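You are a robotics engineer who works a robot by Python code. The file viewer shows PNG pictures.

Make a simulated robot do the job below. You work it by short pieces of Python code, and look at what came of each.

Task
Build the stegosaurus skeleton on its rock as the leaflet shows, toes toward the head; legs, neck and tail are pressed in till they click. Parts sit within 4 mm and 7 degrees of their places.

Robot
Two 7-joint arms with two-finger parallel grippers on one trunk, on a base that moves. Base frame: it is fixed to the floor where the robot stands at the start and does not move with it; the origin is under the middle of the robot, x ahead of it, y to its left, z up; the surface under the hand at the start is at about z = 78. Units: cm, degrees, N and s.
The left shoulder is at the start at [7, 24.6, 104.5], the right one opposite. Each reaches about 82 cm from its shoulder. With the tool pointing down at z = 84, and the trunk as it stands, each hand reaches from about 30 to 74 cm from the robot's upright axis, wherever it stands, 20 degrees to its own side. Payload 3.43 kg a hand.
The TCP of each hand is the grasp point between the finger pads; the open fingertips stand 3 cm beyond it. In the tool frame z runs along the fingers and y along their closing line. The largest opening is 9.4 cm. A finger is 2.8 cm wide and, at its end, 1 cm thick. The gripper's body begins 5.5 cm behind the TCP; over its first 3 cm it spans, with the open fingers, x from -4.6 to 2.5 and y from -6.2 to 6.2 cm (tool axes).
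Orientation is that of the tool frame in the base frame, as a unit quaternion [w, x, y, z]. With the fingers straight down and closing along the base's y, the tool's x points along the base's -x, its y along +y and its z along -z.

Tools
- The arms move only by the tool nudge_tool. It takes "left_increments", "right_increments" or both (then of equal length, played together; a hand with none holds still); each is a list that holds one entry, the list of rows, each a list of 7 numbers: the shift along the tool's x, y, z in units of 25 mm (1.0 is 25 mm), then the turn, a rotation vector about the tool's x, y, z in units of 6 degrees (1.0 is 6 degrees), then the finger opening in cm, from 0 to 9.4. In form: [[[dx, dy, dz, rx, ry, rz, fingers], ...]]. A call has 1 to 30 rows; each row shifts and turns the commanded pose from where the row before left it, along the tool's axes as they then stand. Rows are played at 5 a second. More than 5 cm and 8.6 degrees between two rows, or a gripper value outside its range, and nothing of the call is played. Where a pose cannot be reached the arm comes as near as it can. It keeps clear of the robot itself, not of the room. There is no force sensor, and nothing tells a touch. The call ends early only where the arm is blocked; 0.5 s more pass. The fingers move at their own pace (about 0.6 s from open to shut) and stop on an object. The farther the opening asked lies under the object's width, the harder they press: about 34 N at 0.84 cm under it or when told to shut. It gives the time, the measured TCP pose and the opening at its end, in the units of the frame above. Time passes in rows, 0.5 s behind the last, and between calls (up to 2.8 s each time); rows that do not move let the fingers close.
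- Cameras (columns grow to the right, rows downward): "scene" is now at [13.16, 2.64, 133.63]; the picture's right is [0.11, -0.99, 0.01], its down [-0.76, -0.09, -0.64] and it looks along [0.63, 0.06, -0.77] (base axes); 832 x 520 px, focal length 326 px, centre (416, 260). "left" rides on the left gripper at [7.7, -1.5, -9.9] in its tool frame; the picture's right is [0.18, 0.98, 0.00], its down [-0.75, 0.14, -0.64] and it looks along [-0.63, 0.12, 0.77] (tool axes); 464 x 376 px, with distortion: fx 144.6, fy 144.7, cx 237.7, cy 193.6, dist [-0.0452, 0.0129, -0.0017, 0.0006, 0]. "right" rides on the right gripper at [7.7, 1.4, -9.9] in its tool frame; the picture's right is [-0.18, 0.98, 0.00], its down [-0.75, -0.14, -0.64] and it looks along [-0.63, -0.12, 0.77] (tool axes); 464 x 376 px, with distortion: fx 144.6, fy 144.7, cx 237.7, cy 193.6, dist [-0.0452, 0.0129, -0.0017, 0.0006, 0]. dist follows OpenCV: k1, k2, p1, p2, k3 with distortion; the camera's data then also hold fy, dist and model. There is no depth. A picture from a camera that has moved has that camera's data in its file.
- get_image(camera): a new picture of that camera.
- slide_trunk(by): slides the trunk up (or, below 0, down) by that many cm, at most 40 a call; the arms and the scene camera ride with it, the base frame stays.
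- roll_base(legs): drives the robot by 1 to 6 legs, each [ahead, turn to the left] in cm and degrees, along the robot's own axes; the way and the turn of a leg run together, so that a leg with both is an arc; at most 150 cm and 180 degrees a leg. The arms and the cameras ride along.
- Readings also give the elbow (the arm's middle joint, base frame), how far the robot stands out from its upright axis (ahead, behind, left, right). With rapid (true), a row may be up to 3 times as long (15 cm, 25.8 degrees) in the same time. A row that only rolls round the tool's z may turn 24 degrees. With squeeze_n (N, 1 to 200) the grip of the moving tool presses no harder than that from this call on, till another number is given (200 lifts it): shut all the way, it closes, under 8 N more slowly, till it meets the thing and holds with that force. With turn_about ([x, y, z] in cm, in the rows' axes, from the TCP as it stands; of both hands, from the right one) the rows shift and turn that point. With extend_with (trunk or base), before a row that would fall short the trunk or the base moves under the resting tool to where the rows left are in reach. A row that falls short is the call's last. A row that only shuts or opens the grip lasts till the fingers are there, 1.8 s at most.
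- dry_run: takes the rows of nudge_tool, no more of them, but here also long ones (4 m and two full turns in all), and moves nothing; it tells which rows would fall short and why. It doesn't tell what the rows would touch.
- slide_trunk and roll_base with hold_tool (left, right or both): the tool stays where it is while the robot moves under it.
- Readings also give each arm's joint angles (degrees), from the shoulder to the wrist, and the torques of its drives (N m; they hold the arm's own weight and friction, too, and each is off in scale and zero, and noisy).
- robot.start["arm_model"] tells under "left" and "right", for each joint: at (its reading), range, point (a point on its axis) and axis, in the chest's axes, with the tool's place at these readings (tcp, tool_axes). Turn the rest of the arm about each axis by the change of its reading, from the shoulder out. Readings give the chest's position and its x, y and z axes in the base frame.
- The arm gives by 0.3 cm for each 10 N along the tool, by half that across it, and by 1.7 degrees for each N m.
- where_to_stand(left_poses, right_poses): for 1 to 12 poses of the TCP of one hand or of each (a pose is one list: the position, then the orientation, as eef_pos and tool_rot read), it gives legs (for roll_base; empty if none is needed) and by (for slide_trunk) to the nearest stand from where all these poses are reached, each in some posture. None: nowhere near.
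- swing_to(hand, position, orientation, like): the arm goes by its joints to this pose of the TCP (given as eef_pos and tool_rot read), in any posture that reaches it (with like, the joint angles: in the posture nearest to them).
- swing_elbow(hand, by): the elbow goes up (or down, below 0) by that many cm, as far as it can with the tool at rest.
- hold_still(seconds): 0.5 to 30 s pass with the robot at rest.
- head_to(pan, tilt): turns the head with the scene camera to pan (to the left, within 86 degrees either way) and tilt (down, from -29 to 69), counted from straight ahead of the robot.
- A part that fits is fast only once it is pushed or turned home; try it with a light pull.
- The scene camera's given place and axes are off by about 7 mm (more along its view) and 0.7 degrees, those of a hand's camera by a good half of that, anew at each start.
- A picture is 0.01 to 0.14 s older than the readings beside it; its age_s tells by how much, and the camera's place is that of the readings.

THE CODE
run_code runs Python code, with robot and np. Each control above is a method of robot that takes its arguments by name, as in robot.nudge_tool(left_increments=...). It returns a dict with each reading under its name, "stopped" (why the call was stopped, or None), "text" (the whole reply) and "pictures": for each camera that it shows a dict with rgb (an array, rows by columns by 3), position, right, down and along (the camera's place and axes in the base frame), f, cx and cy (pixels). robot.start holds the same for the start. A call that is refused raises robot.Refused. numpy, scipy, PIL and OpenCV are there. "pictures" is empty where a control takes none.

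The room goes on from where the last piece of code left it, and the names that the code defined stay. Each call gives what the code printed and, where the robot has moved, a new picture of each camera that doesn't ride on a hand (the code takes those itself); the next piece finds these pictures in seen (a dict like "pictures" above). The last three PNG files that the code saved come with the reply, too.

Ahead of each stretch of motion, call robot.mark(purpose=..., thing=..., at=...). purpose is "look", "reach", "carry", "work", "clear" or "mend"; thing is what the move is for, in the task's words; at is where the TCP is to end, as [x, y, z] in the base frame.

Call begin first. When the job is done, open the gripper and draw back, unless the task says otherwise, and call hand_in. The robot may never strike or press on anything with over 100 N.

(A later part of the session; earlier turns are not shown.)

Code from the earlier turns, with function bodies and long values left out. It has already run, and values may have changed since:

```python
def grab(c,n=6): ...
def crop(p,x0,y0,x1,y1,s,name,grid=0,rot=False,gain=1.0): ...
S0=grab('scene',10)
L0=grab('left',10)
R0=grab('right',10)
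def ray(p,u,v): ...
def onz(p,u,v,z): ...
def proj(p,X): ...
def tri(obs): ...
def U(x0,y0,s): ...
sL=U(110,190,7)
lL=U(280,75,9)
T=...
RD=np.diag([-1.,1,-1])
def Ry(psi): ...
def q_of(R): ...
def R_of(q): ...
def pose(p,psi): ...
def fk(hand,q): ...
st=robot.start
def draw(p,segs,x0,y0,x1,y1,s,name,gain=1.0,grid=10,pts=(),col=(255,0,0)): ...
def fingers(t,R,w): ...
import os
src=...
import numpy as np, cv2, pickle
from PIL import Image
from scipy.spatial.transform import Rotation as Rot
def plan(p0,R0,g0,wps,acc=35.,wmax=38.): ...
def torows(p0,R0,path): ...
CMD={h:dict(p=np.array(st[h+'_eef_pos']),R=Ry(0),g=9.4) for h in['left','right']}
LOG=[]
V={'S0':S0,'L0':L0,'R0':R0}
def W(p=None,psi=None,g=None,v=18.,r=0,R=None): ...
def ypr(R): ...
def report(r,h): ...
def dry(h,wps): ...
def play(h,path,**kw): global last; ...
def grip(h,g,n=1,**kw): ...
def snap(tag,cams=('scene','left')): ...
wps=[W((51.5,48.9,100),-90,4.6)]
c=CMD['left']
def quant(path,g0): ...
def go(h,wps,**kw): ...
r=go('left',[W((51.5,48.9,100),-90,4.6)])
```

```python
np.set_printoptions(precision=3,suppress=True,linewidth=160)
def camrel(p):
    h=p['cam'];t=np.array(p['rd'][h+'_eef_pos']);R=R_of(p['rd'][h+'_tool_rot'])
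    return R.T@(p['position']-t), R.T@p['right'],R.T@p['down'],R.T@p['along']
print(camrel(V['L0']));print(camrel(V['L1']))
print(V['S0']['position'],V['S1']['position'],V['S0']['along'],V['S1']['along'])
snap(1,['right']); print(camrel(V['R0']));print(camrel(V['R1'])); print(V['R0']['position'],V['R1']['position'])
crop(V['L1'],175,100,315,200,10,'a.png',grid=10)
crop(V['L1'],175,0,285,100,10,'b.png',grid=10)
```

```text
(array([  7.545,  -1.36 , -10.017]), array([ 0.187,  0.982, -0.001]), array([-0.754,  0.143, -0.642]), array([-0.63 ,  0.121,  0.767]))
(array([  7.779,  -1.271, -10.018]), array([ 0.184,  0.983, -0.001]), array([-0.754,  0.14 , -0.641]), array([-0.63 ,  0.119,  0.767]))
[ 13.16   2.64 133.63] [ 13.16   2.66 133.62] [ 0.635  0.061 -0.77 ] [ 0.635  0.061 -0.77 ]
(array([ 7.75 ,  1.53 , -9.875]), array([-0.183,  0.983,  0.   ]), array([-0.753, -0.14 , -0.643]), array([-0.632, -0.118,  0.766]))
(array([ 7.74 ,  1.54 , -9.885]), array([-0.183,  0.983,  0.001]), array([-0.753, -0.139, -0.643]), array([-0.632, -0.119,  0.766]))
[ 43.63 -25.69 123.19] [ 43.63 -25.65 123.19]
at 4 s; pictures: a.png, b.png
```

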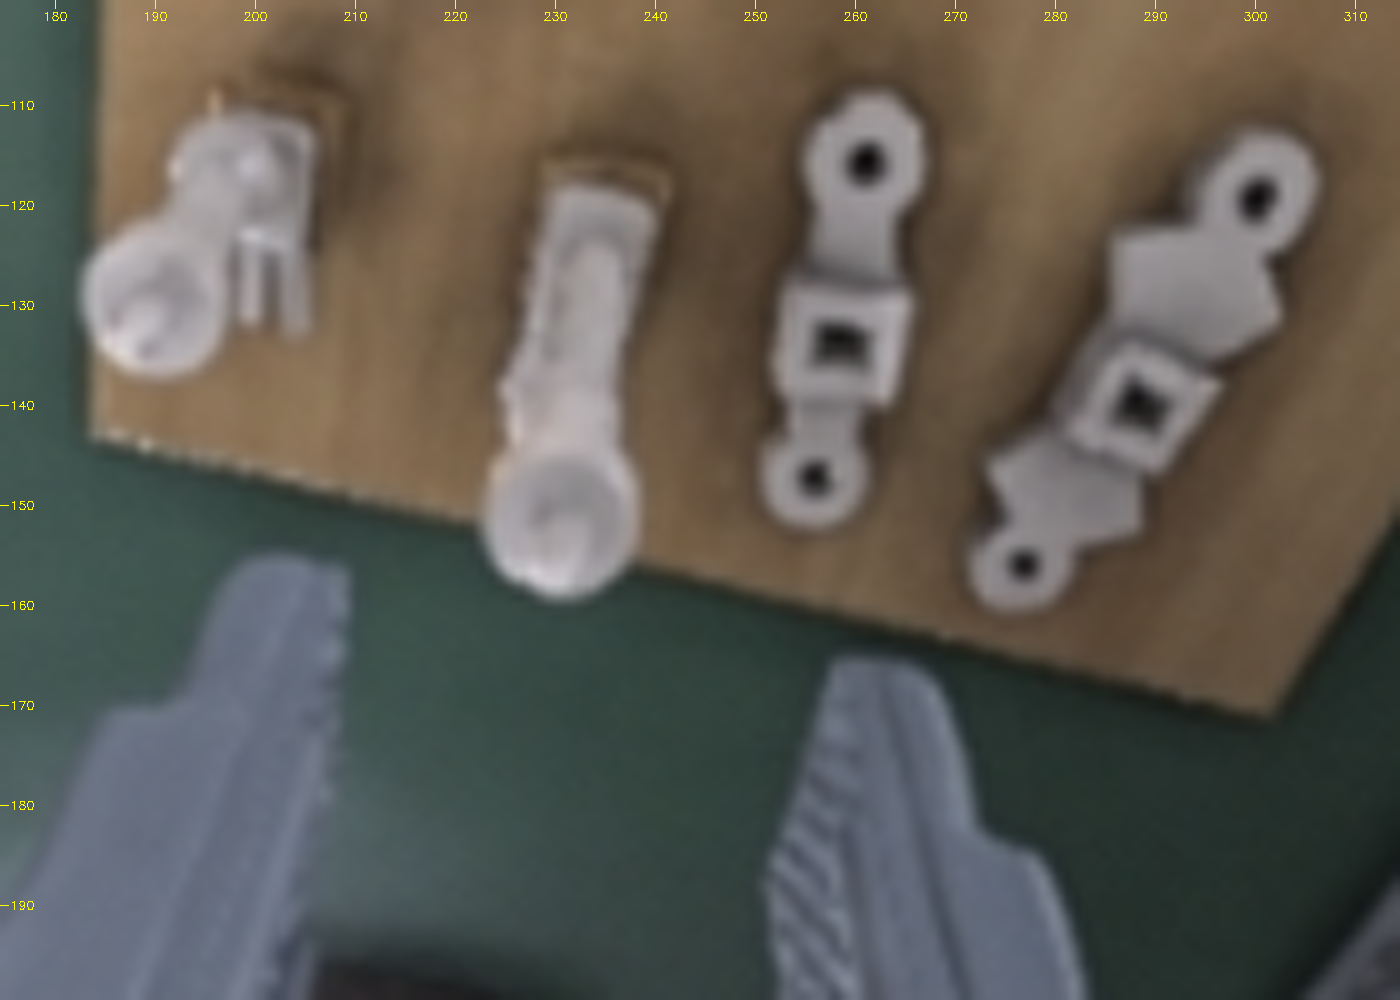

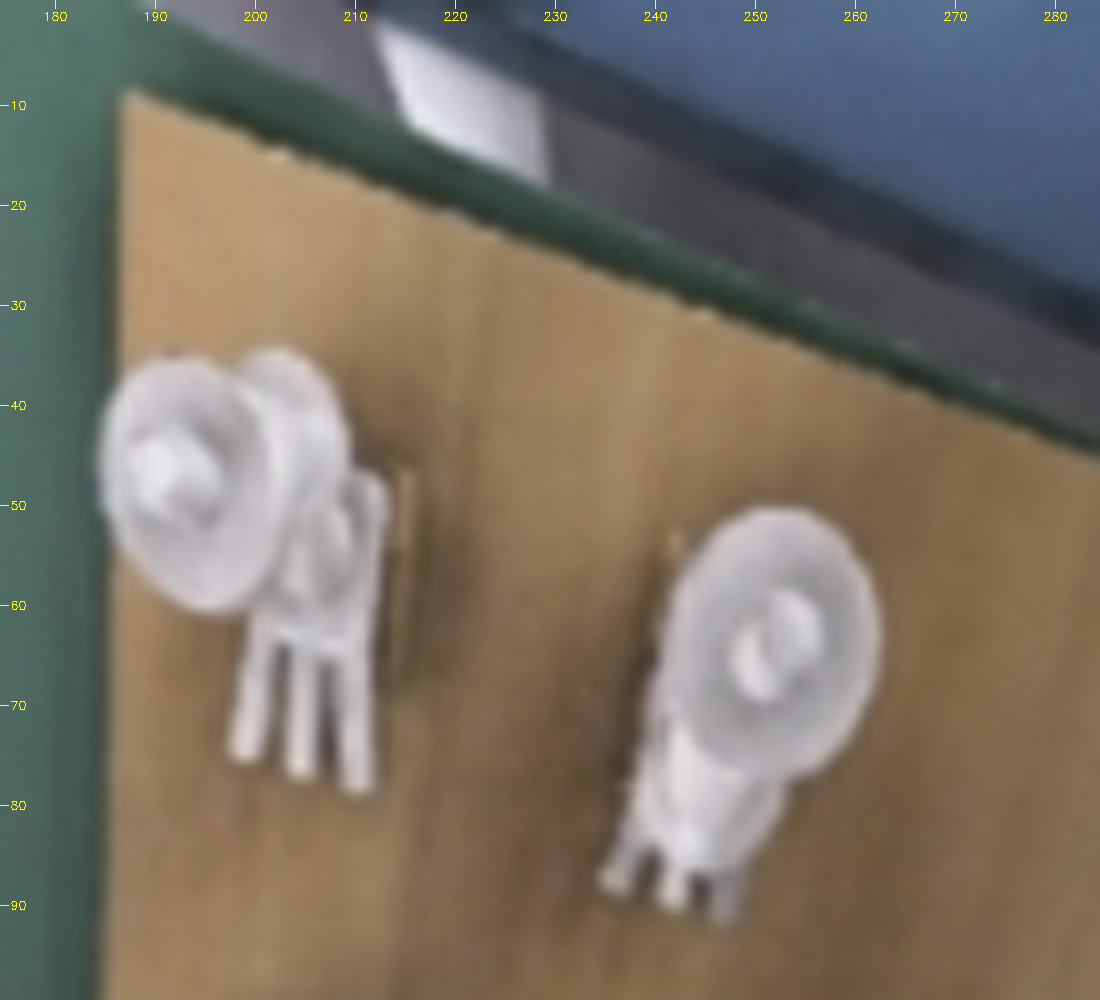

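```python
src2=r'''
from scipy.optimize import least_squares
from scipy.ndimage import map_coordinates, gaussian_filter
def corr(p,c):
    Rn=np.stack([p['right'],p['down'],p['along']],1); u,s,vt=np.linalg.svd(Rn); Rn=u@vt
    Rt=Rn@Rot.from_rotvec(np.radians(c[3:6])).as_matrix()
    q=dict(p); q['position']=p['position']+Rn@c[:3]; q['right'],q['down'],q['along']=Rt.T; return q
def dark(p,u,v,rad=3.5,frac=0.5):
    g=p['rgb'].astype(float).mean(2)
    for it in range(3):
        xs=np.arange(-rad,rad+.01,.125); X,Y=np.meshgrid(xs,xs); m=X*X+Y*Y<=rad*rad
        a=map_coordinates(g,[v+Y,u+X],order=3,mode='nearest')
        lo=a[m].min(); hi=np.percentile(a[m],75); w=np.clip((lo+(hi-lo)*(frac+.15)-a)/((hi-lo)*.3),0,1)*m
        u+=(w*X).sum()/w.sum(); v+=(w*Y).sum()/w.sum()
    return u,v
def edges(p,X,Tn,rng=2.5,pol=0,ch=None,minstr=4):
    """X: Nx3 points, Tn: Nx3 outward offsets (direction that is 'outside'); pol +1: outside brighter, -1: outside darker, 0 any colour"""
    X,Tg,Out=X
    uv=proj(p,X); t=proj(p,X+Tg*0.01)-uv; t/=np.linalg.norm(t,axis=1)[:,None]; n=np.stack([t[:,1],-t[:,0]],1)
    o=proj(p,X+Out*0.01)-uv; n*=np.sign((n*o).sum(1))[:,None]
    ss=np.arange(-rng-.5,rng+.51,.1); img=p['rgb'].astype(float)
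    if ch is not None: img=(img@np.array(ch,float))[...,None]
    pr=np.zeros((len(uv),len(ss),img.shape[2]))
    for k in range(img.shape[2]):
        for dt in(-.5,0,.5):
            Q=uv[:,None,:]+n[:,None,:]*ss[None,:,None]+dt*t[:,None,:]
            pr[:,:,k]+=map_coordinates(img[:,:,k],[Q[...,1],Q[...,0]],order=3,mode='nearest')/3
    d=pr[:,10:]-pr[:,:-10]; s2=ss[5:-5]
    sc=np.sqrt((d**2).mean(2)) if pol==0 else pol*d.mean(2)
    i=sc.argmax(1); ok=(i>0)&(i<len(s2)-1)&(sc.max(1)>minstr)
    H,Wd=img.shape[:2]; ok&=(uv[:,0]>3)&(uv[:,0]<Wd-4)&(uv[:,1]>3)&(uv[:,1]<H-4)
    return uv+n*s2[i][:,None],n,ok
def seg(a,b,out,n=8,t0=.15,t1=.85):
    t=np.linspace(t0,t1,n)[:,None]; a=np.array(a,float);b=np.array(b,float)
    return a+(b-a)*t,np.tile((b-a)/np.linalg.norm(b-a),(n,1)),np.tile(np.array(out,float),(n,1))
def arc(c,r,a0=0,a1=360,n=16):
    a=np.radians(np.linspace(a0,a1,n,endpoint=(a1-a0<360))); o=np.stack([np.cos(a),np.sin(a),0*a],1)
    return np.array(c)+r*o,np.stack([-o[:,1],o[:,0],0*a],1),o
def cat(L): return tuple(np.concatenate([l[k] for l in L]) for k in range(3))
def Rz(a): c,s=np.cos(np.radians(a)),np.sin(np.radians(a)); return np.array([[c,-s,0],[s,c,0],[0,0,1]])
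def rect(c,yaw,hx,hy,sides='NFLR',n=8,t0=.15,t1=.85):
    """N: -x side, F: +x, L: +y, R: -y"""
    R=Rz(yaw);c=np.array(c,float);f=lambda x,y:c+R@np.array([x,y,0]);L=[]
    if 'N' in sides:L.append(seg(f(-hx,-hy),f(-hx,hy),-R[:,0],n,t0,t1))
    if 'F' in sides:L.append(seg(f(hx,-hy),f(hx,hy),R[:,0],n,t0,t1))
    if 'L' in sides:L.append(seg(f(-hx,hy),f(hx,hy),R[:,1],n,t0,t1))
    if 'R' in sides:L.append(seg(f(-hx,-hy),f(hx,-hy),-R[:,1],n,t0,t1))
    return cat(L)
class Fit:
    def __init__(s): s.P={};s.pri={};s.pts=[];s.eds=[];s.ext=[];s.em={}
    def par(s,k,v,sig=10.,mean=None):
        v=np.atleast_1d(np.array(v,float)); s.P[k]=v; s.pri[k]=(v.copy() if mean is None else np.array(mean,float),np.broadcast_to(np.array(sig,float),v.shape).copy())
    def cam(s,vn,P=None):
        P=s.P if P is None else P; p=V[vn]; c=P[p['cam']] if p['cam'] in P else CAL[p['cam']]
        if 'v'+vn in P: c=c+P['v'+vn]
        return corr(p,c)
    def pt(s,vn,f,u,v,sig=.4):
        s.pts.append((vn,(lambda P,k=f:P[k]) if isinstance(f,str) else f,np.array([u,v]),sig,f if isinstance(f,str) else ''))
    def ed(s,vn,f,sig=.5,name='',**kw): s.eds.append((vn,f,sig,name,kw))
    def search(s,scale=1):
        for i,(vn,f,sig,name,kw) in enumerate(s.eds):
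            kw=dict(kw); kw['rng']=kw.get('rng',1.5)*scale; s.em[i]=edges(s.cam(vn),f(s.P),None,**kw)
    def res(s,P,parts=False):
        C={}; out=[]
        def cm(vn):
            if vn not in C: C[vn]=s.cam(vn,P)
            return C[vn]
        for vn,f,uv,sig,nm in s.pts: out.append((proj(cm(vn),f(P))[0]-uv)/sig)
        for i,(vn,f,sig,name,kw) in enumerate(s.eds):
            e,n,ok=s.em[i]; out.append((((proj(cm(vn),f(P)[0])-e)*n).sum(1)*ok)/sig)
        for f in s.ext: out.append(np.atleast_1d(f(P)))
        if parts: return out
        r=np.concatenate(out); r=np.sign(r)*np.sqrt(4*np.log1p(r*r/4)) if s.robust else r
        return np.concatenate([r]+[(P[k]-m)/sg for k,(m,sg) in s.pri.items()])
    def solve(s,scales=(1,1),robust=True):
        s.robust=robust; ks=list(s.P); sz=np.cumsum([0]+[len(s.P[k]) for k in ks]); un=lambda x:{k:x[sz[i]:sz[i+1]] for i,k in enumerate(ks)}
        for sc in (scales if s.eds else (1,)):
            s.search(sc); r=least_squares(lambda x:s.res(un(x)),np.concatenate([s.P[k] for k in ks]),method='lm',max_nfev=30*len(sz)*4,xtol=1e-6,ftol=1e-6); s.P=un(r.x.copy())
        s.sd=un(np.sqrt(np.diag(np.linalg.pinv(r.jac.T@r.jac)))); s.cost=r.cost; return s
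    def show(s,keys=None,thr=None):
        for k in (keys or s.P): print(k,s.P[k],'+-',s.sd[k].round(2))
        o=s.res(s.P,True); n=len(s.pts); print('cost',round(s.cost,1))
        if thr is not None:
            for (vn,f,uv,sig,nm),r in zip(s.pts,o):
                if np.abs(r*sig).max()>thr: print('  pt',vn,nm,(r*sig).round(2))
            for i,((vn,f,sig,nm,kw),r) in enumerate(zip(s.eds,o[n:])):
                ok=s.em[i][2]; rr=r[ok]*sig
                if ok.sum()==0 or np.sqrt((rr**2).mean())>thr*.6: print('  ed',vn,nm,ok.sum(),'/',len(ok),'mean %.2f rms %.2f'%(rr.mean(),np.sqrt((rr**2).mean())) if ok.sum() else '')
    def view(s,vn,box,sc,name=None,gain=1.):
        x0,y0,x1,y1=box; p=s.cam(vn); b=cropa(p,box,sc,gain)
        for i,(v2,f,sig,nm,kw) in enumerate(s.eds):
            if v2!=vn: continue
            for uv,e,ok in zip(proj(p,f(s.P)[0]),s.em[i][0],s.em[i][2]):
                cv2.circle(b,tuple(np.round((uv-[x0,y0]+.5)*sc).astype(int).tolist()),2,(255,0,0),-1)
                if ok: cv2.circle(b,tuple(np.round((e-[x0,y0]+.5)*sc).astype(int).tolist()),1,(0,255,0),-1)
        for v2,f,uv,sig,nm in s.pts:
            if v2==vn: cv2.drawMarker(b,tuple(np.round((proj(p,f(s.P))[0]-[x0,y0]+.5)*sc).astype(int).tolist()),(0,255,255),cv2.MARKER_CROSS,9,1)
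        if name: Image.fromarray(b).save(name)
        return b
def cropa(p,box,s,gain=1.,grid=10):
    x0,y0,x1,y1=box; a=p['rgb'][y0:y1,x0:x1].astype(np.float32)
    b=cv2.resize(a,None,fx=s,fy=s,interpolation=cv2.INTER_CUBIC)
    if gain=='auto': lo,hi=np.percentile(a,[.3,99.7]); b=(b-lo)*255/(hi-lo)
    else: b=b*gain
    b=np.ascontiguousarray(np.clip(b,0,255).astype(np.uint8))
    if grid:
        for x in range((x0//grid+1)*grid,x1,grid):
            X=int((x-x0+0.5)*s); cv2.line(b,(X,0),(X,8),(255,255,0),1); cv2.putText(b,str(x),(X-12,20),cv2.FONT_HERSHEY_SIMPLEX,0.4,(255,255,0),1)
        for y in range((y0//grid+1)*grid,y1,grid):
            Y=int((y-y0+0.5)*s); cv2.line(b,(0,Y),(8,Y),(255,255,0),1); cv2.putText(b,str(y),(10,Y+4),cv2.FONT_HERSHEY_SIMPLEX,0.4,(255,255,0),1)
    return b
def side(L,name):
    H=max(b.shape[0] for b in L); Image.fromarray(np.concatenate([np.pad(b,((0,H-b.shape[0]),(0,0),(0,0))) for b in L],1)).save(name)
def C(vn): return corr(V[vn],CAL[V[vn]['cam']])
def over(vn,box,sc,polys=(),pts=(),gain=1.,grid=10,p=None):
    p=C(vn) if p is None else p; x0,y0,x1,y1=box; b=cropa(p,box,sc,gain,grid)
    for pl in polys:
        col=(255,0,0)
        if isinstance(pl,dict): col=pl['c']; pl=pl['p']
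        uv=(proj(p,np.array(pl,float))-[x0,y0]+0.5)*sc
        cv2.polylines(b,[np.round(uv*16).astype(np.int32)],False,col,1,cv2.LINE_AA,4)
    for X in pts:
        uv=(proj(p,X)[0]-[x0,y0]+0.5)*sc
        cv2.drawMarker(b,(int(round(uv[0])),int(round(uv[1]))),(0,255,255),cv2.MARKER_CROSS,11,1)
    return b
def around(vn,X,hw,hh=None):
    u,v=proj(C(vn),X)[0]; hh=hh or hw; H,Wd=V[vn]['rgb'].shape[:2]
    x0=int(np.clip(round(u-hw),0,Wd-2*hw)); y0=int(np.clip(round(v-hh),0,H-2*hh)); return (x0,y0,x0+2*hw,y0+2*hh)
def sq(c,yaw,hx,hy=None):
    hy=hy or hx; R=Rz(yaw); return [np.array(c)+R@np.array([a*hx,b*hy,0]) for a,b in[(1,1),(1,-1),(-1,-1),(-1,1),(1,1)]]
def circ(c,r): a=np.linspace(0,2*np.pi,33); return np.array(c)+r*np.stack([np.cos(a),np.sin(a),0*a],1)
def ortho(vn,c,hx,hy,res=0.02,gain='auto',polys=(),ax=None,step=1):
    """picture of the plane through c; default horizontal, seen as from the robot: up=+x, left=+y"""
    p=C(vn); c=np.array(c,float); eu,ev=(np.array([0,-1.,0]),np.array([-1.,0,0])) if ax is None else (np.array(ax[0],float),np.array(ax[1],float))
    us=np.arange(-hy,hy,res); vs=np.arange(-hx,hx,res); Uu,Vv=np.meshgrid(us,vs)
    X=c+Uu[...,None]*eu+Vv[...,None]*ev; uv=proj(p,X.reshape(-1,3)).reshape(len(vs),len(us),2).astype(np.float32)
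    b=cv2.remap(p['rgb'].astype(np.float32),uv[...,0],uv[...,1],cv2.INTER_CUBIC)
    if gain=='auto': lo,hi=np.percentile(b,[.3,99.7]); b=(b-lo)*255/(hi-lo)
    else: b=b*gain
    b=np.ascontiguousarray(np.clip(b,0,255).astype(np.uint8)); f=lambda X:np.stack([((np.atleast_2d(X)-c)@eu+hy)/res,((np.atleast_2d(X)-c)@ev+hx)/res],1)
    for pl in polys:
        col=(255,0,0)
        if isinstance(pl,dict): col=pl['c']; pl=pl['p']
        cv2.polylines(b,[np.round(f(np.array(pl,float))*16).astype(np.int32)],False,col,1,cv2.LINE_AA,4)
    if step:
        iu=np.abs(eu).argmax(); iv=np.abs(ev).argmax()
        for val in np.arange(np.ceil((c[iu]-hy)/step)*step,c[iu]+hy,step):
            X=int(((val-c[iu])/eu[iu]+hy)/res); cv2.line(b,(X,0),(X,8),(255,255,0),1); cv2.putText(b,'%g'%val,(X-8,20),cv2.FONT_HERSHEY_SIMPLEX,0.4,(255,255,0),1)
        for val in np.arange(np.ceil((c[iv]-hx)/step)*step,c[iv]+hx,step):
            Y=int(((val-c[iv])/ev[iv]+hx)/res); cv2.line(b,(0,Y),(8,Y),(255,255,0),1); cv2.putText(b,'%g'%val,(10,Y+4),cv2.FONT_HERSHEY_SIMPLEX,0.4,(255,255,0),1)
    cv2.putText(b,vn,(b.shape[1]-45,b.shape[0]-8),cv2.FONT_HERSHEY_SIMPLEX,0.5,(0,255,255),1)
    return b
'''
open('vlib.py','w').write(src2); exec(src2)
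CAL={c:np.zeros(6) for c in['scene','left','right']}
a1=U(175,100,10); b1=U(175,0,10)
OBS={k:[({id(S0):'S0',id(L0):'L0',id(R0):'R0'}[id(p)],u,v) for p,u,v in o] for k,o in T.items()}
OBS['sHF']=[('S0',345,265.5),('L0',243.5,117)];OBS['sHN']=[('S0',335.5,298.5),('L0',250.5,80.5),('R0',458,71)]
OBS['sFF']=[('S0',437.5,276.5),('L0',170.5,99),('R0',359.5,90)];OBS['sFN']=[('S0',436,302.5),('L0',167.5,69),('R0',369.5,55.5)]
OBS['sHN']=OBS['sHN'][:2]
for k,xy in dict(sh_l=(866,161),sh_c=(840,342),sh_r=(815,476),pelv_l=(1257,198),pelv_c=(1140,405),pelv_r=(1022,565),ltray_fr=(90,438),ltray_br=(1274,718)).items(): OBS[k].append(('L1',*a1(*xy)))
OBS['ltray_fl'].append(('L1',*b1(124,88))); OBS['ltray_bl'].append(('L1',359.6,77.7))
HOLES=['sHF','sHN','sFF','sFN','sh_l','sh_c','sh_r','pelv_l','pelv_c','pelv_r','neck_sock']+['sp%d'%i for i in range(1,8)]
for k in HOLES:
    OBS[k]=[(vn,*dark(V[vn],u,v,(5 if k[:2] in('sH','sF') else 3.5 if vn=='L1' else 2.6))) for vn,u,v in OBS[k]]
USE=HOLES+[k for k in OBS if 'tray' in k]
def baseBA():
    F=Fit(); F.par('scene',np.zeros(6),[.4,.4,.6,.45,.45,.45]); F.par('left',np.zeros(6),[.3,.3,.3,.35,.35,.3]); F.par('right',np.zeros(6),[.3,.3,.3,.35,.35,.3])
    for k in USE:
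        F.par(k,tri([(V[vn],u,v) for vn,u,v in OBS[k]])[0])
        for vn,u,v in OBS[k]: F.pt(vn,k,u,v,.25 if k in HOLES else .5)
    tr=[k for k in USE if 'tray' in k]
    F.ext.append(lambda P:(np.array([P[k][2] for k in tr])-np.mean([P[k][2] for k in tr]))/.05)
    F.ext.append(lambda P:np.array([P['sHF'][2]-P['sHN'][2],P['sFF'][2]-P['sFN'][2],P['sh_l'][2]-P['sh_r'][2],P['pelv_l'][2]-P['pelv_r'][2]])/.03)
    return F
F=baseBA().solve(); F.show(thr=.6)
```

```text
scene [ 0.261 -0.492 -0.879 -0.499 -0.29   0.391] +- [0.23 0.24 0.23 0.17 0.15 0.14]
left [ 0.545 -0.001  0.227 -0.057 -0.016 -0.298] +- [0.13 0.2  0.19 0.2  0.14 0.16]
right [ 0.007 -0.008  0.208 -0.201 -0.354  0.139] +- [0.23 0.22 0.2  0.24 0.2  0.18]
sHF [52.487 21.137 81.859] +- [0.11 0.08 0.27]
sHN [44.48  21.001 81.862] +- [0.11 0.09 0.27]
sFF [51.833  2.039 81.936] +- [0.14 0.13 0.26]
sFN [45.819  1.876 81.935] +- [0.14 0.14 0.26]
sh_l [55.966 51.356 80.678] +- [0.08 0.09 0.26]
sh_c [56.287 48.36  81.389] +- [0.08 0.09 0.26]
sh_r [56.633 45.437 80.682] +- [0.07 0.08 0.26]
pelv_l [63.224 52.249 80.722] +- [0.07 0.09 0.26]
pelv_c [62.381 48.364 81.413] +- [0.07 0.08 0.26]
pelv_r [61.578 44.435 80.718] +- [0.06 0.07 0.26]
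neck_sock [ 66.99  -27.513  82.497] +- [0.23 0.25 0.28]
sp1 [71.063  6.678 86.883] +- [0.17 0.12 0.27]
sp2 [70.868  3.522 87.768] +- [0.19 0.14 0.28]
sp3 [70.66   0.428 88.1  ] +- [0.2  0.14 0.27]
sp4 [70.275 -2.729 87.651] +- [0.2  0.15 0.27]
sp5 [69.697 -5.905 86.732] +- [0.22 0.17 0.3 ]
sp6 [69.775 -9.201 84.758] +- [0.23 0.19 0.31]
sp7 [ 69.362 -12.354  82.968] +- [0.23 0.2  0.31]
rtray_fl [ 36.206 -16.881  79.429] +- [0.2  0.21 0.27]
rtray_bl [ 60.976 -19.422  79.453] +- [0.21 0.22 0.27]
rtray_fr [ 34.011 -38.75   79.428] +- [0.25 0.3  0.27]
btray_fr [ 62.802 -40.19   79.435] +- [0.27 0.32 0.27]
btray_fl [67.574 10.462 79.44 ] +- [0.17 0.14 0.27]
ltray_fr [41.456 42.69  79.434] +- [0.12 0.12 0.27]
ltray_fl [42.55  61.905 79.42 ] +- [0.14 0.15 0.27]
ltray_br [69.339 41.445 79.448] +- [0.12 0.11 0.27]
ltray_bl [70.442 60.106 79.458] +- [0.13 0.14 0.27]
cost 26.4
  pt R0 btray_fr [0.12 1.12]
  pt S0 ltray_fr [-0.41  0.6 ]
  pt L1 ltray_fr [0.38 0.94]
  pt L0 ltray_fl [0.04 0.76]
  pt L0 ltray_br [-2.08  0.6 ]
  pt S0 ltray_bl [ 0.86 -0.08]
  pt L1 ltray_bl [-0.31 -1.1 ]
at 4 s; pictures: none, as the robot has not moved
```

```python
def mount(h):
    s=1 if h=='left' else -1; az=np.radians(10.6); tl=np.radians(40)
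    r=np.array([s*np.sin(az),np.cos(az),0]); al=np.array([-np.sin(tl)*np.cos(az),s*np.sin(tl)*np.sin(az),np.cos(tl)]); d=np.cross(al,r)
    return np.array([7.71,-s*1.45,-9.9]),np.stack([r,d,al],1)
def tool(vn):
    p=V[vn] if isinstance(vn,str) else vn; m,Rm=mount(p['cam']); Rn=np.stack([p['right'],p['down'],p['along']],1); u,s,vt=np.linalg.svd(Rn); R=u@vt@Rm.T
    return p['position']-R@m,R
for vn in['L0','L1','R0']:
    t,R=tool(vn); h=V[vn]['cam']; print(vn,t,ypr(R),t-V[vn]['rd'][h+'_eef_pos'])
side([cropa(V['L0'],(160,140,200,200),10,'auto'),cropa(V['L0'],(265,155,305,215),10,'auto'),cropa(V['L1'],(185,145,225,205),10,'auto'),cropa(V['L1'],(240,155,280,215),10,'auto')],'a.png')
Cs={k:F.P[k].copy() for k in CAL}; CAL.update(Cs)
print(tri([(C('S0'),*sL(198,143)),(C('L0'),*lL(1033,760)),(C('L1'),*b1(790,628))]))
print(tri([(C('S0'),*sL(500,183)),(C('L0'),*lL(772,680)),(C('L1'),*a1(555,572))]))
print(tri([(C('S0'),*sL(134,408)),(C('L0'),*lL(1128,482)),(C('L1'),*b1(152,468))]))
print(tri([(C('S0'),*sL(436,458)),(C('L1'),*a1(128,332))]))
side([cropa(V['S1'],(120,195,240,300),12,1.0)],'b.png')
```

```text
L0 [ 51.604  19.07  115.145] [-0.037 -0.09   0.096] [0.144 0.12  0.105]
L1 [ 51.708  48.799 100.063] [-89.922  -0.13    0.19 ] [0.188 0.089 0.103]
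R0 [ 51.326 -27.136 113.278] [ 0.056 -0.023  0.092] [-0.034  0.084 -0.022]
(array([51.819, 57.48 , 94.025]), [[0.4, 0.0], [0.1, 0.1], [-0.3, -0.4]])
(array([51.261, 48.844, 94.07 ]), [[0.2, -0.1], [0.0, 0.0], [-0.1, -0.1]])
(array([45.751, 57.671, 90.379]), [[0.1, 0.1], [0.1, 0.1], [0.0, 0.1]])
(array([45.256, 49.276, 90.159]), [[0.2, -0.1], [-0.2, -0.2]])
at 4 s; pictures: a.png, b.png
```

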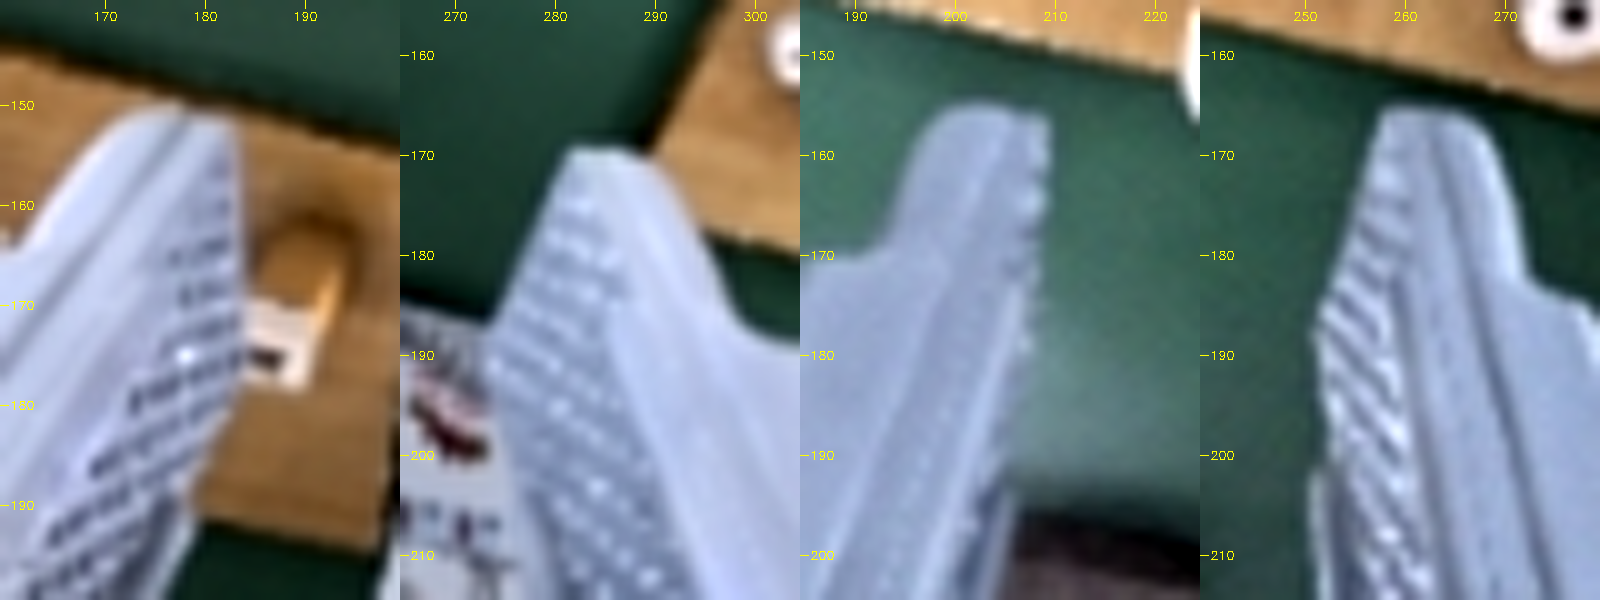

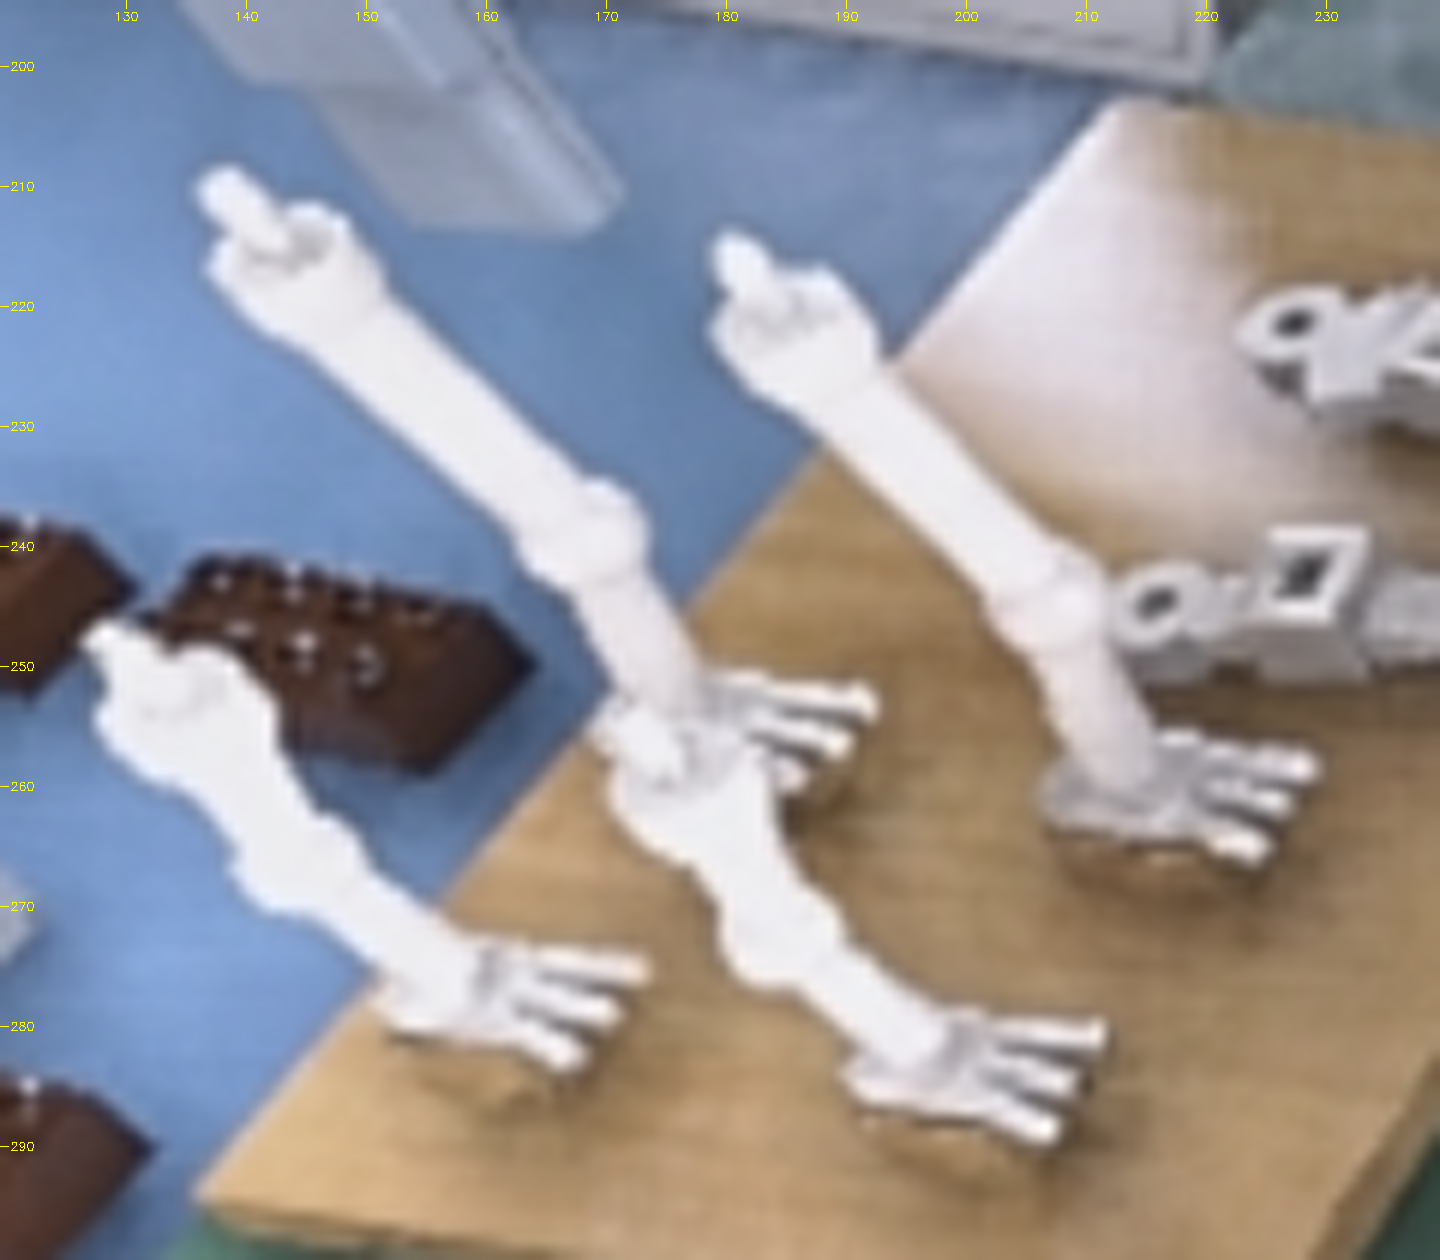

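```python
FOBS=[('L0',1,-1,182.9,151.2),('L0',1,1,281.3,169.0),('L0',-1,1,273.0,188.5),('L0',-1,-1,184.0,177.5),('L1',1,-1,209.5,156.0),('L1',1,1,257.7,165.0),('L1',-1,1,250.8,187.3)]
rb=U(100,135,6)
FOBS+=[('R0',1,1,*rb(1137,115)),('R0',1,-1,*rb(530,221)),('R0',-1,-1,*rb(595,338)),('R0',-1,1,*rb(1130,262))]
def addfing(F):
    F.par('fing',[1.25,0.1,3.0],[.2,.2,.05])
    for vn,sx,sy,u,v in FOBS:
        t,R=tool(vn); w=V[vn]['rd'][V[vn]['cam']+'_grip_width']
        F.pt(vn,lambda P,t=t,R=R,w=w,sx=sx,sy=sy:t+R@np.array([sx*P['fing'][0],sy*(w/2+P['fing'][1]),P['fing'][2]]),u,v,.4 if sx>0 else .8)
OBS['hB']=[('S0',*sL(198,143)),('L0',*lL(1033,760)),('L1',*b1(790,628))]
OBS['hA']=[('S0',*sL(500,183)),('L0',*lL(772,680)),('L1',*a1(555,572))]
OBS['fB']=[('S0',*sL(134,408)),('L0',*lL(1128,482)),('L1',*b1(152,468))]
OBS['ltray_br']=[o for o in OBS['ltray_br'] if o[0]!='L0']
USE+=['hA','hB','fB']
F=baseBA(); addfing(F); F.solve(); F.show(['scene','left','right','fing','sHF','sHN','sFF','sFN','hA','hB','fB','ltray_fr','sh_c','pelv_c'],thr=.6)
CAL.update({k:F.P[k].copy() for k in CAL})
side([ortho('L1',(48.5,52,80.9),7,9,.02),ortho('S1',(48.5,52,80.9),7,9,.02)],'a.png')
axs=([0,-1,0],[0,0,-1])
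side([ortho('S1',(51.3,48.5,87),9,4,.02,ax=axs),ortho('S1',(51.8,57,87),9,4,.02,ax=axs),ortho('S1',(45.3,49,87),9,4,.02,ax=axs),ortho('S1',(45.8,57,87),9,4,.02,ax=axs)],'b.png')
```

```text
scene [ 0.196 -0.339 -0.583 -0.547 -0.275  0.517] +- [0.14 0.17 0.14 0.15 0.1  0.09]
left [ 0.623 -0.165  0.473 -0.013 -0.103 -0.189] +- [0.03 0.05 0.13 0.13 0.06 0.11]
right [-0.13  -0.415  0.562 -0.177 -0.161  0.413] +- [0.06 0.07 0.14 0.2  0.16 0.11]
fing [1.333 0.044 2.974] +- [0.03 0.04 0.05]
sHF [52.477 21.175 81.593] +- [0.09 0.06 0.17]
sHN [44.481 21.057 81.595] +- [0.07 0.06 0.17]
sFF [51.784  2.094 81.642] +- [0.1  0.07 0.15]
sFN [45.778  1.94  81.641] +- [0.09 0.07 0.15]
hA [51.33  48.849 93.812] +- [0.05 0.07 0.12]
hB [51.916 57.454 93.798] +- [0.05 0.08 0.14]
fB [45.844 57.682 90.133] +- [0.05 0.08 0.14]
ltray_fr [41.509 42.748 79.163] +- [0.08 0.11 0.14]
sh_c [56.337 48.362 81.134] +- [0.04 0.06 0.14]
pelv_c [62.422 48.351 81.155] +- [0.05 0.05 0.14]
cost 37.7
  pt R0 btray_fr [-0.03  1.28]
  pt S0 ltray_fr [-0.49  0.66]
  pt L1 ltray_fr [0.36 0.87]
  pt L0 ltray_fl [-0.06  0.76]
  pt S0 ltray_bl [ 0.81 -0.04]
  pt L1 ltray_bl [-0.29 -1.33]
  pt L0  [-0.05  0.64]
  pt L0  [-0.42  1.25]
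  pt L0  [ 0.18 -1.37]
  pt L1  [ 0.59 -0.82]
  pt R0  [-0.64 -0.11]
  pt R0  [ 1.18 -0.2 ]
  pt R0  [0.12 0.97]
at 4 s; pictures: a.png, b.png
```

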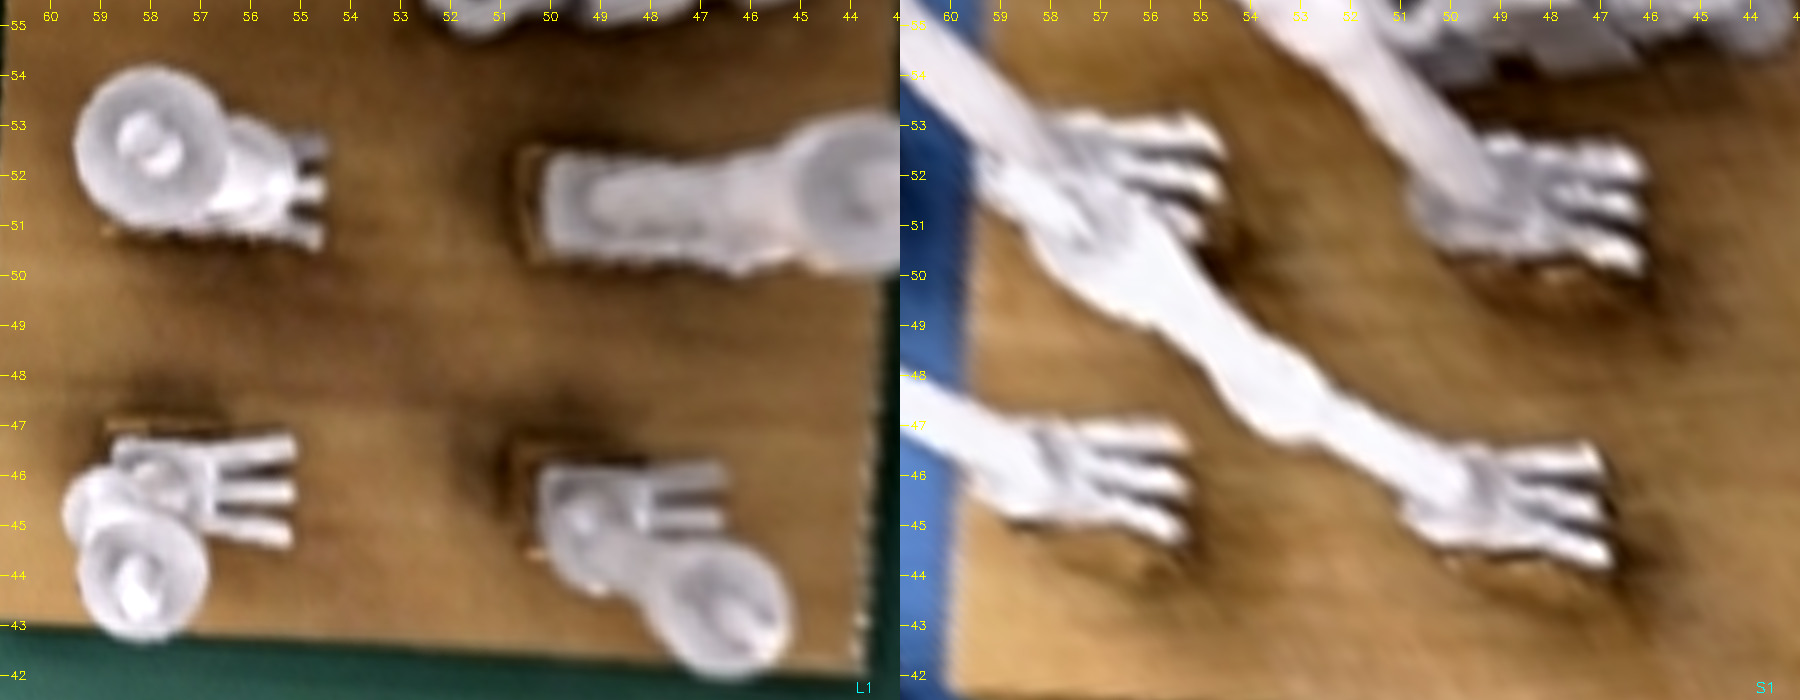

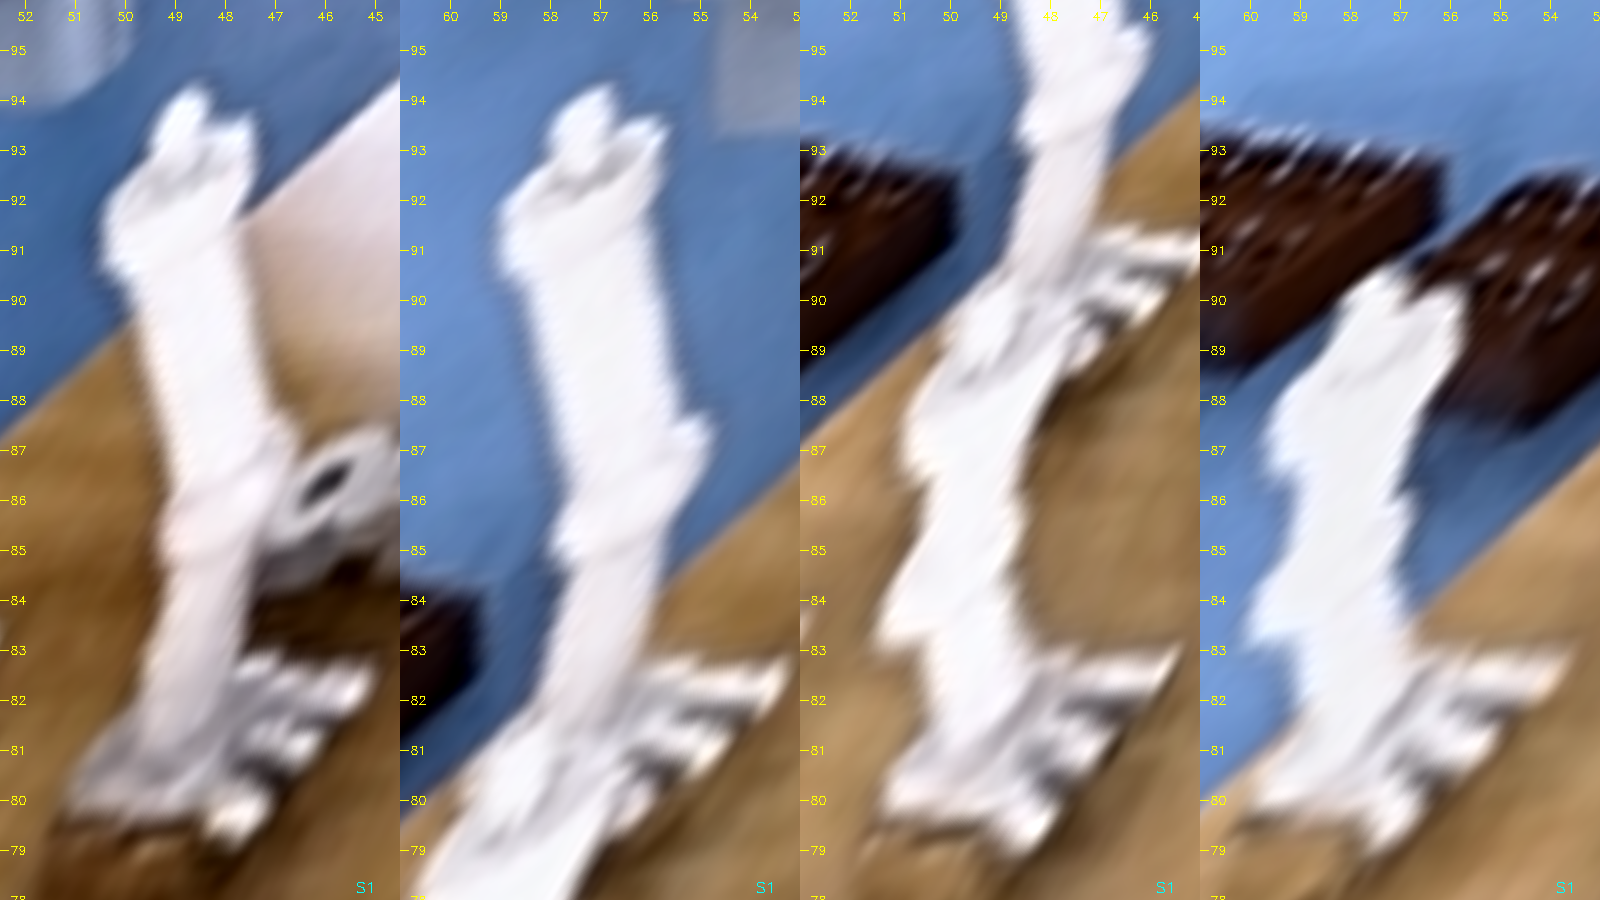

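```python
OFF={'left':np.array([0.2,-0.03,0.06]),'right':np.array([-0.03,0.08,-0.02])}
def tp(h,p): return np.array(p,float)-OFF[h]
def tinfo(vn):
    t,R=tool(vn); h=V[vn]['cam']; print(vn,'true',t,ypr(R),'true-cmd',t-V[vn]['cmd'][h]['p'],'dang',ypr(R)-ypr(V[vn]['cmd'][h]['R']),'w',V[vn]['rd'][h+'_grip_width']); return t,R
robot.mark(purpose='reach',thing='first hind leg',at=[51.33,48.85,92.0])
go('left',[W(tp('left',(51.33,48.85,96.5)),-93.4,r=2,v=12),W(tp('left',(51.33,48.85,92.0)),v=8)])
snap(2); t,R=tinfo('L2')
hA=F.P['hA']
pl=[circ([hA[0],hA[1],z],.92) for z in(92.6,91.4)]+[[t+R@np.array([x,0,0]) for x in(-1.4,1.4)],[t+R@np.array([0,y,0]) for y in(-2.3,2.3)]]
side([over('L2',(185,85,295,225),7,pl),over('S2',(140,165,240,285),8,pl)],'a.png')
```

```text
left t 6.2 pos [51.21 48.7  91.93] cmd [51.13 48.88 91.94] d [ 0.08 -0.18 -0.01] yaw,tx,ty [-93.241  -0.005  -0.162] grip 4.6 stopped None
   q [148.4, 57.4, 19.7, 85.2, -33.7, -92.7, -59.0] tq [13.42, -10.09, 6.48, -3.68, -0.06, -0.01, 0.01]
L2 true [51.207 48.798 92.031] [-93.317  -0.124  -0.205] true-cmd [ 0.077 -0.082  0.091] dang [ 0.083 -0.124 -0.205] w 4.6
at 6 s; pictures: scene, a.png
```

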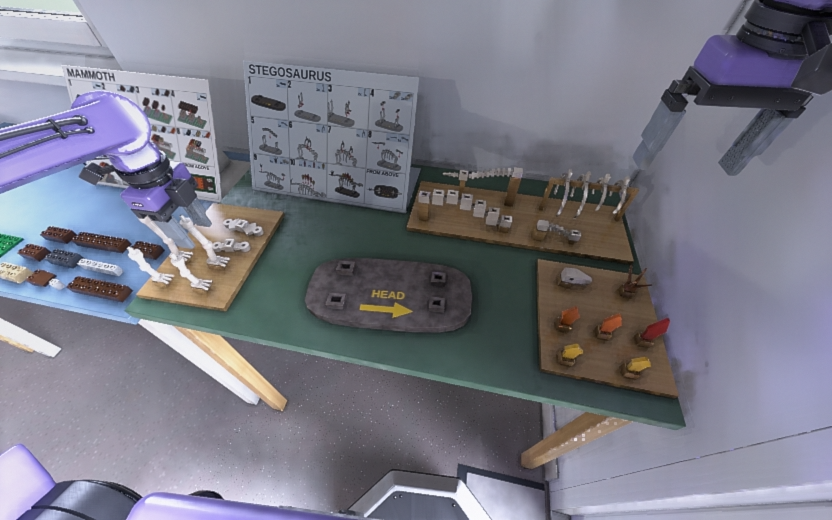

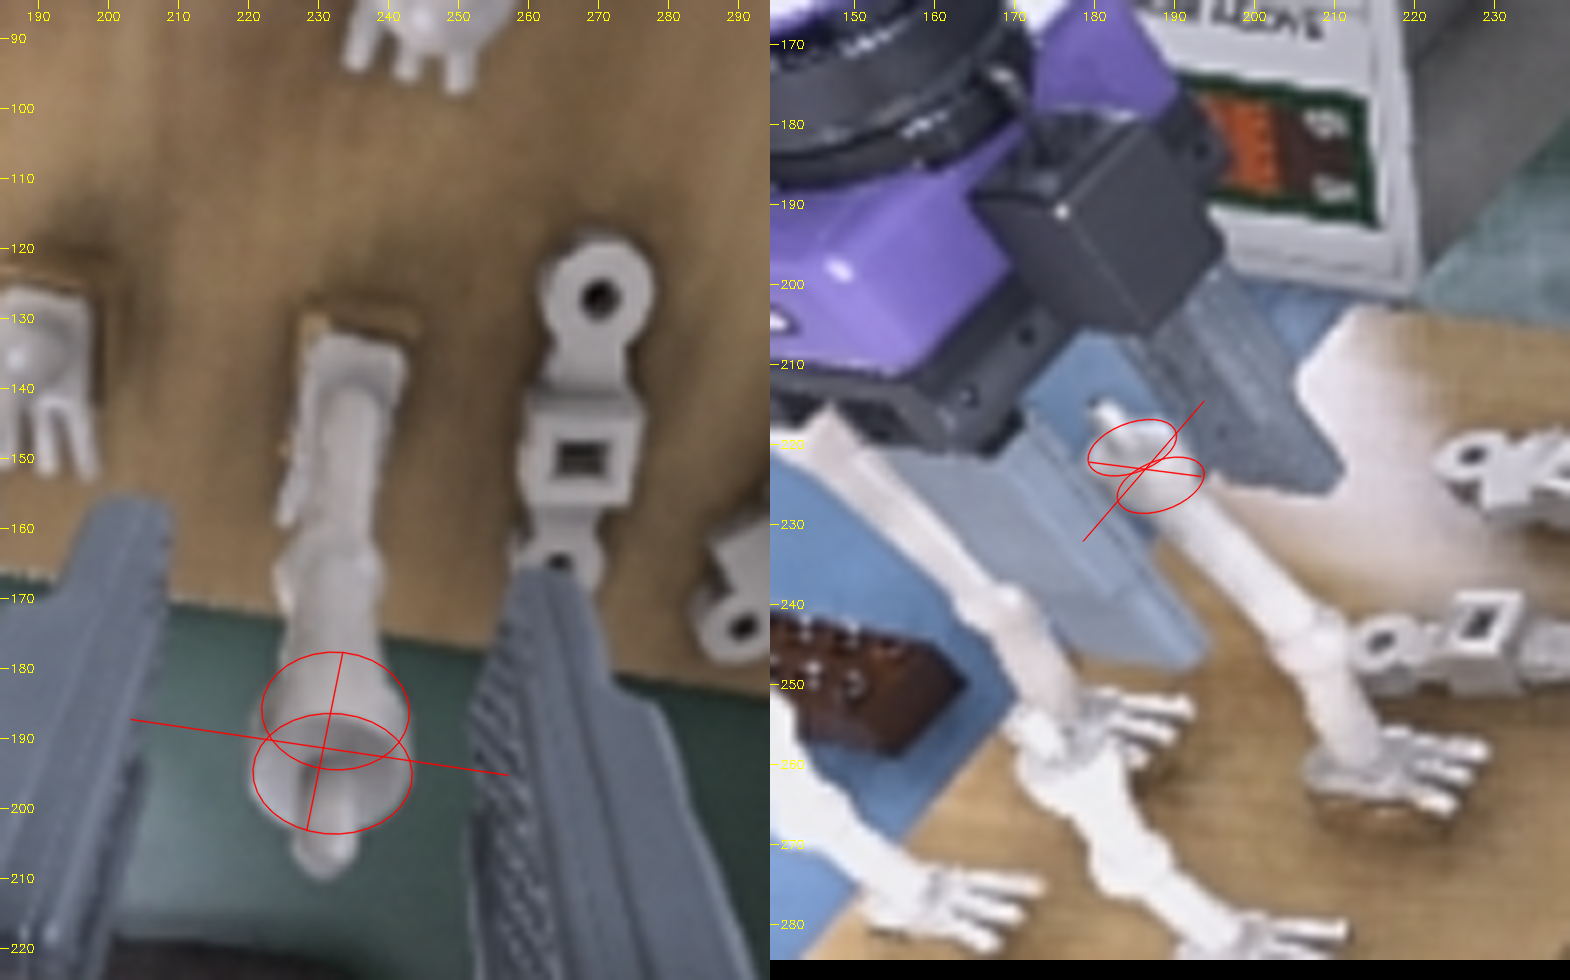

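```python
grip('left',0.0)
snap(3); t,R=tinfo('L3')
side([over('L2',(205,115,265,215),9,gain=1.3),over('L3',(205,115,265,215),9,gain=1.3),over('S3',(160,195,240,275),9)],'a.png')
```

```text
left t 7.2 pos [51.34 48.77 91.9 ] cmd [51.13 48.88 91.94] d [ 0.21 -0.11 -0.04] yaw,tx,ty [-93.241  -0.167  -0.157] grip 1.71 stopped None
   q [148.1, 57.2, 19.8, 84.9, -33.4, -92.7, -59.1] tq [12.36, -9.7, 6.48, -3.52, 0.03, 0.03, 0.01]
L3 true [51.458 48.871 91.877] [-93.287  -0.106  -0.127] true-cmd [ 0.328 -0.009 -0.063] dang [ 0.113 -0.106 -0.127] w 1.71
at 7 s; pictures: scene, a.png
```

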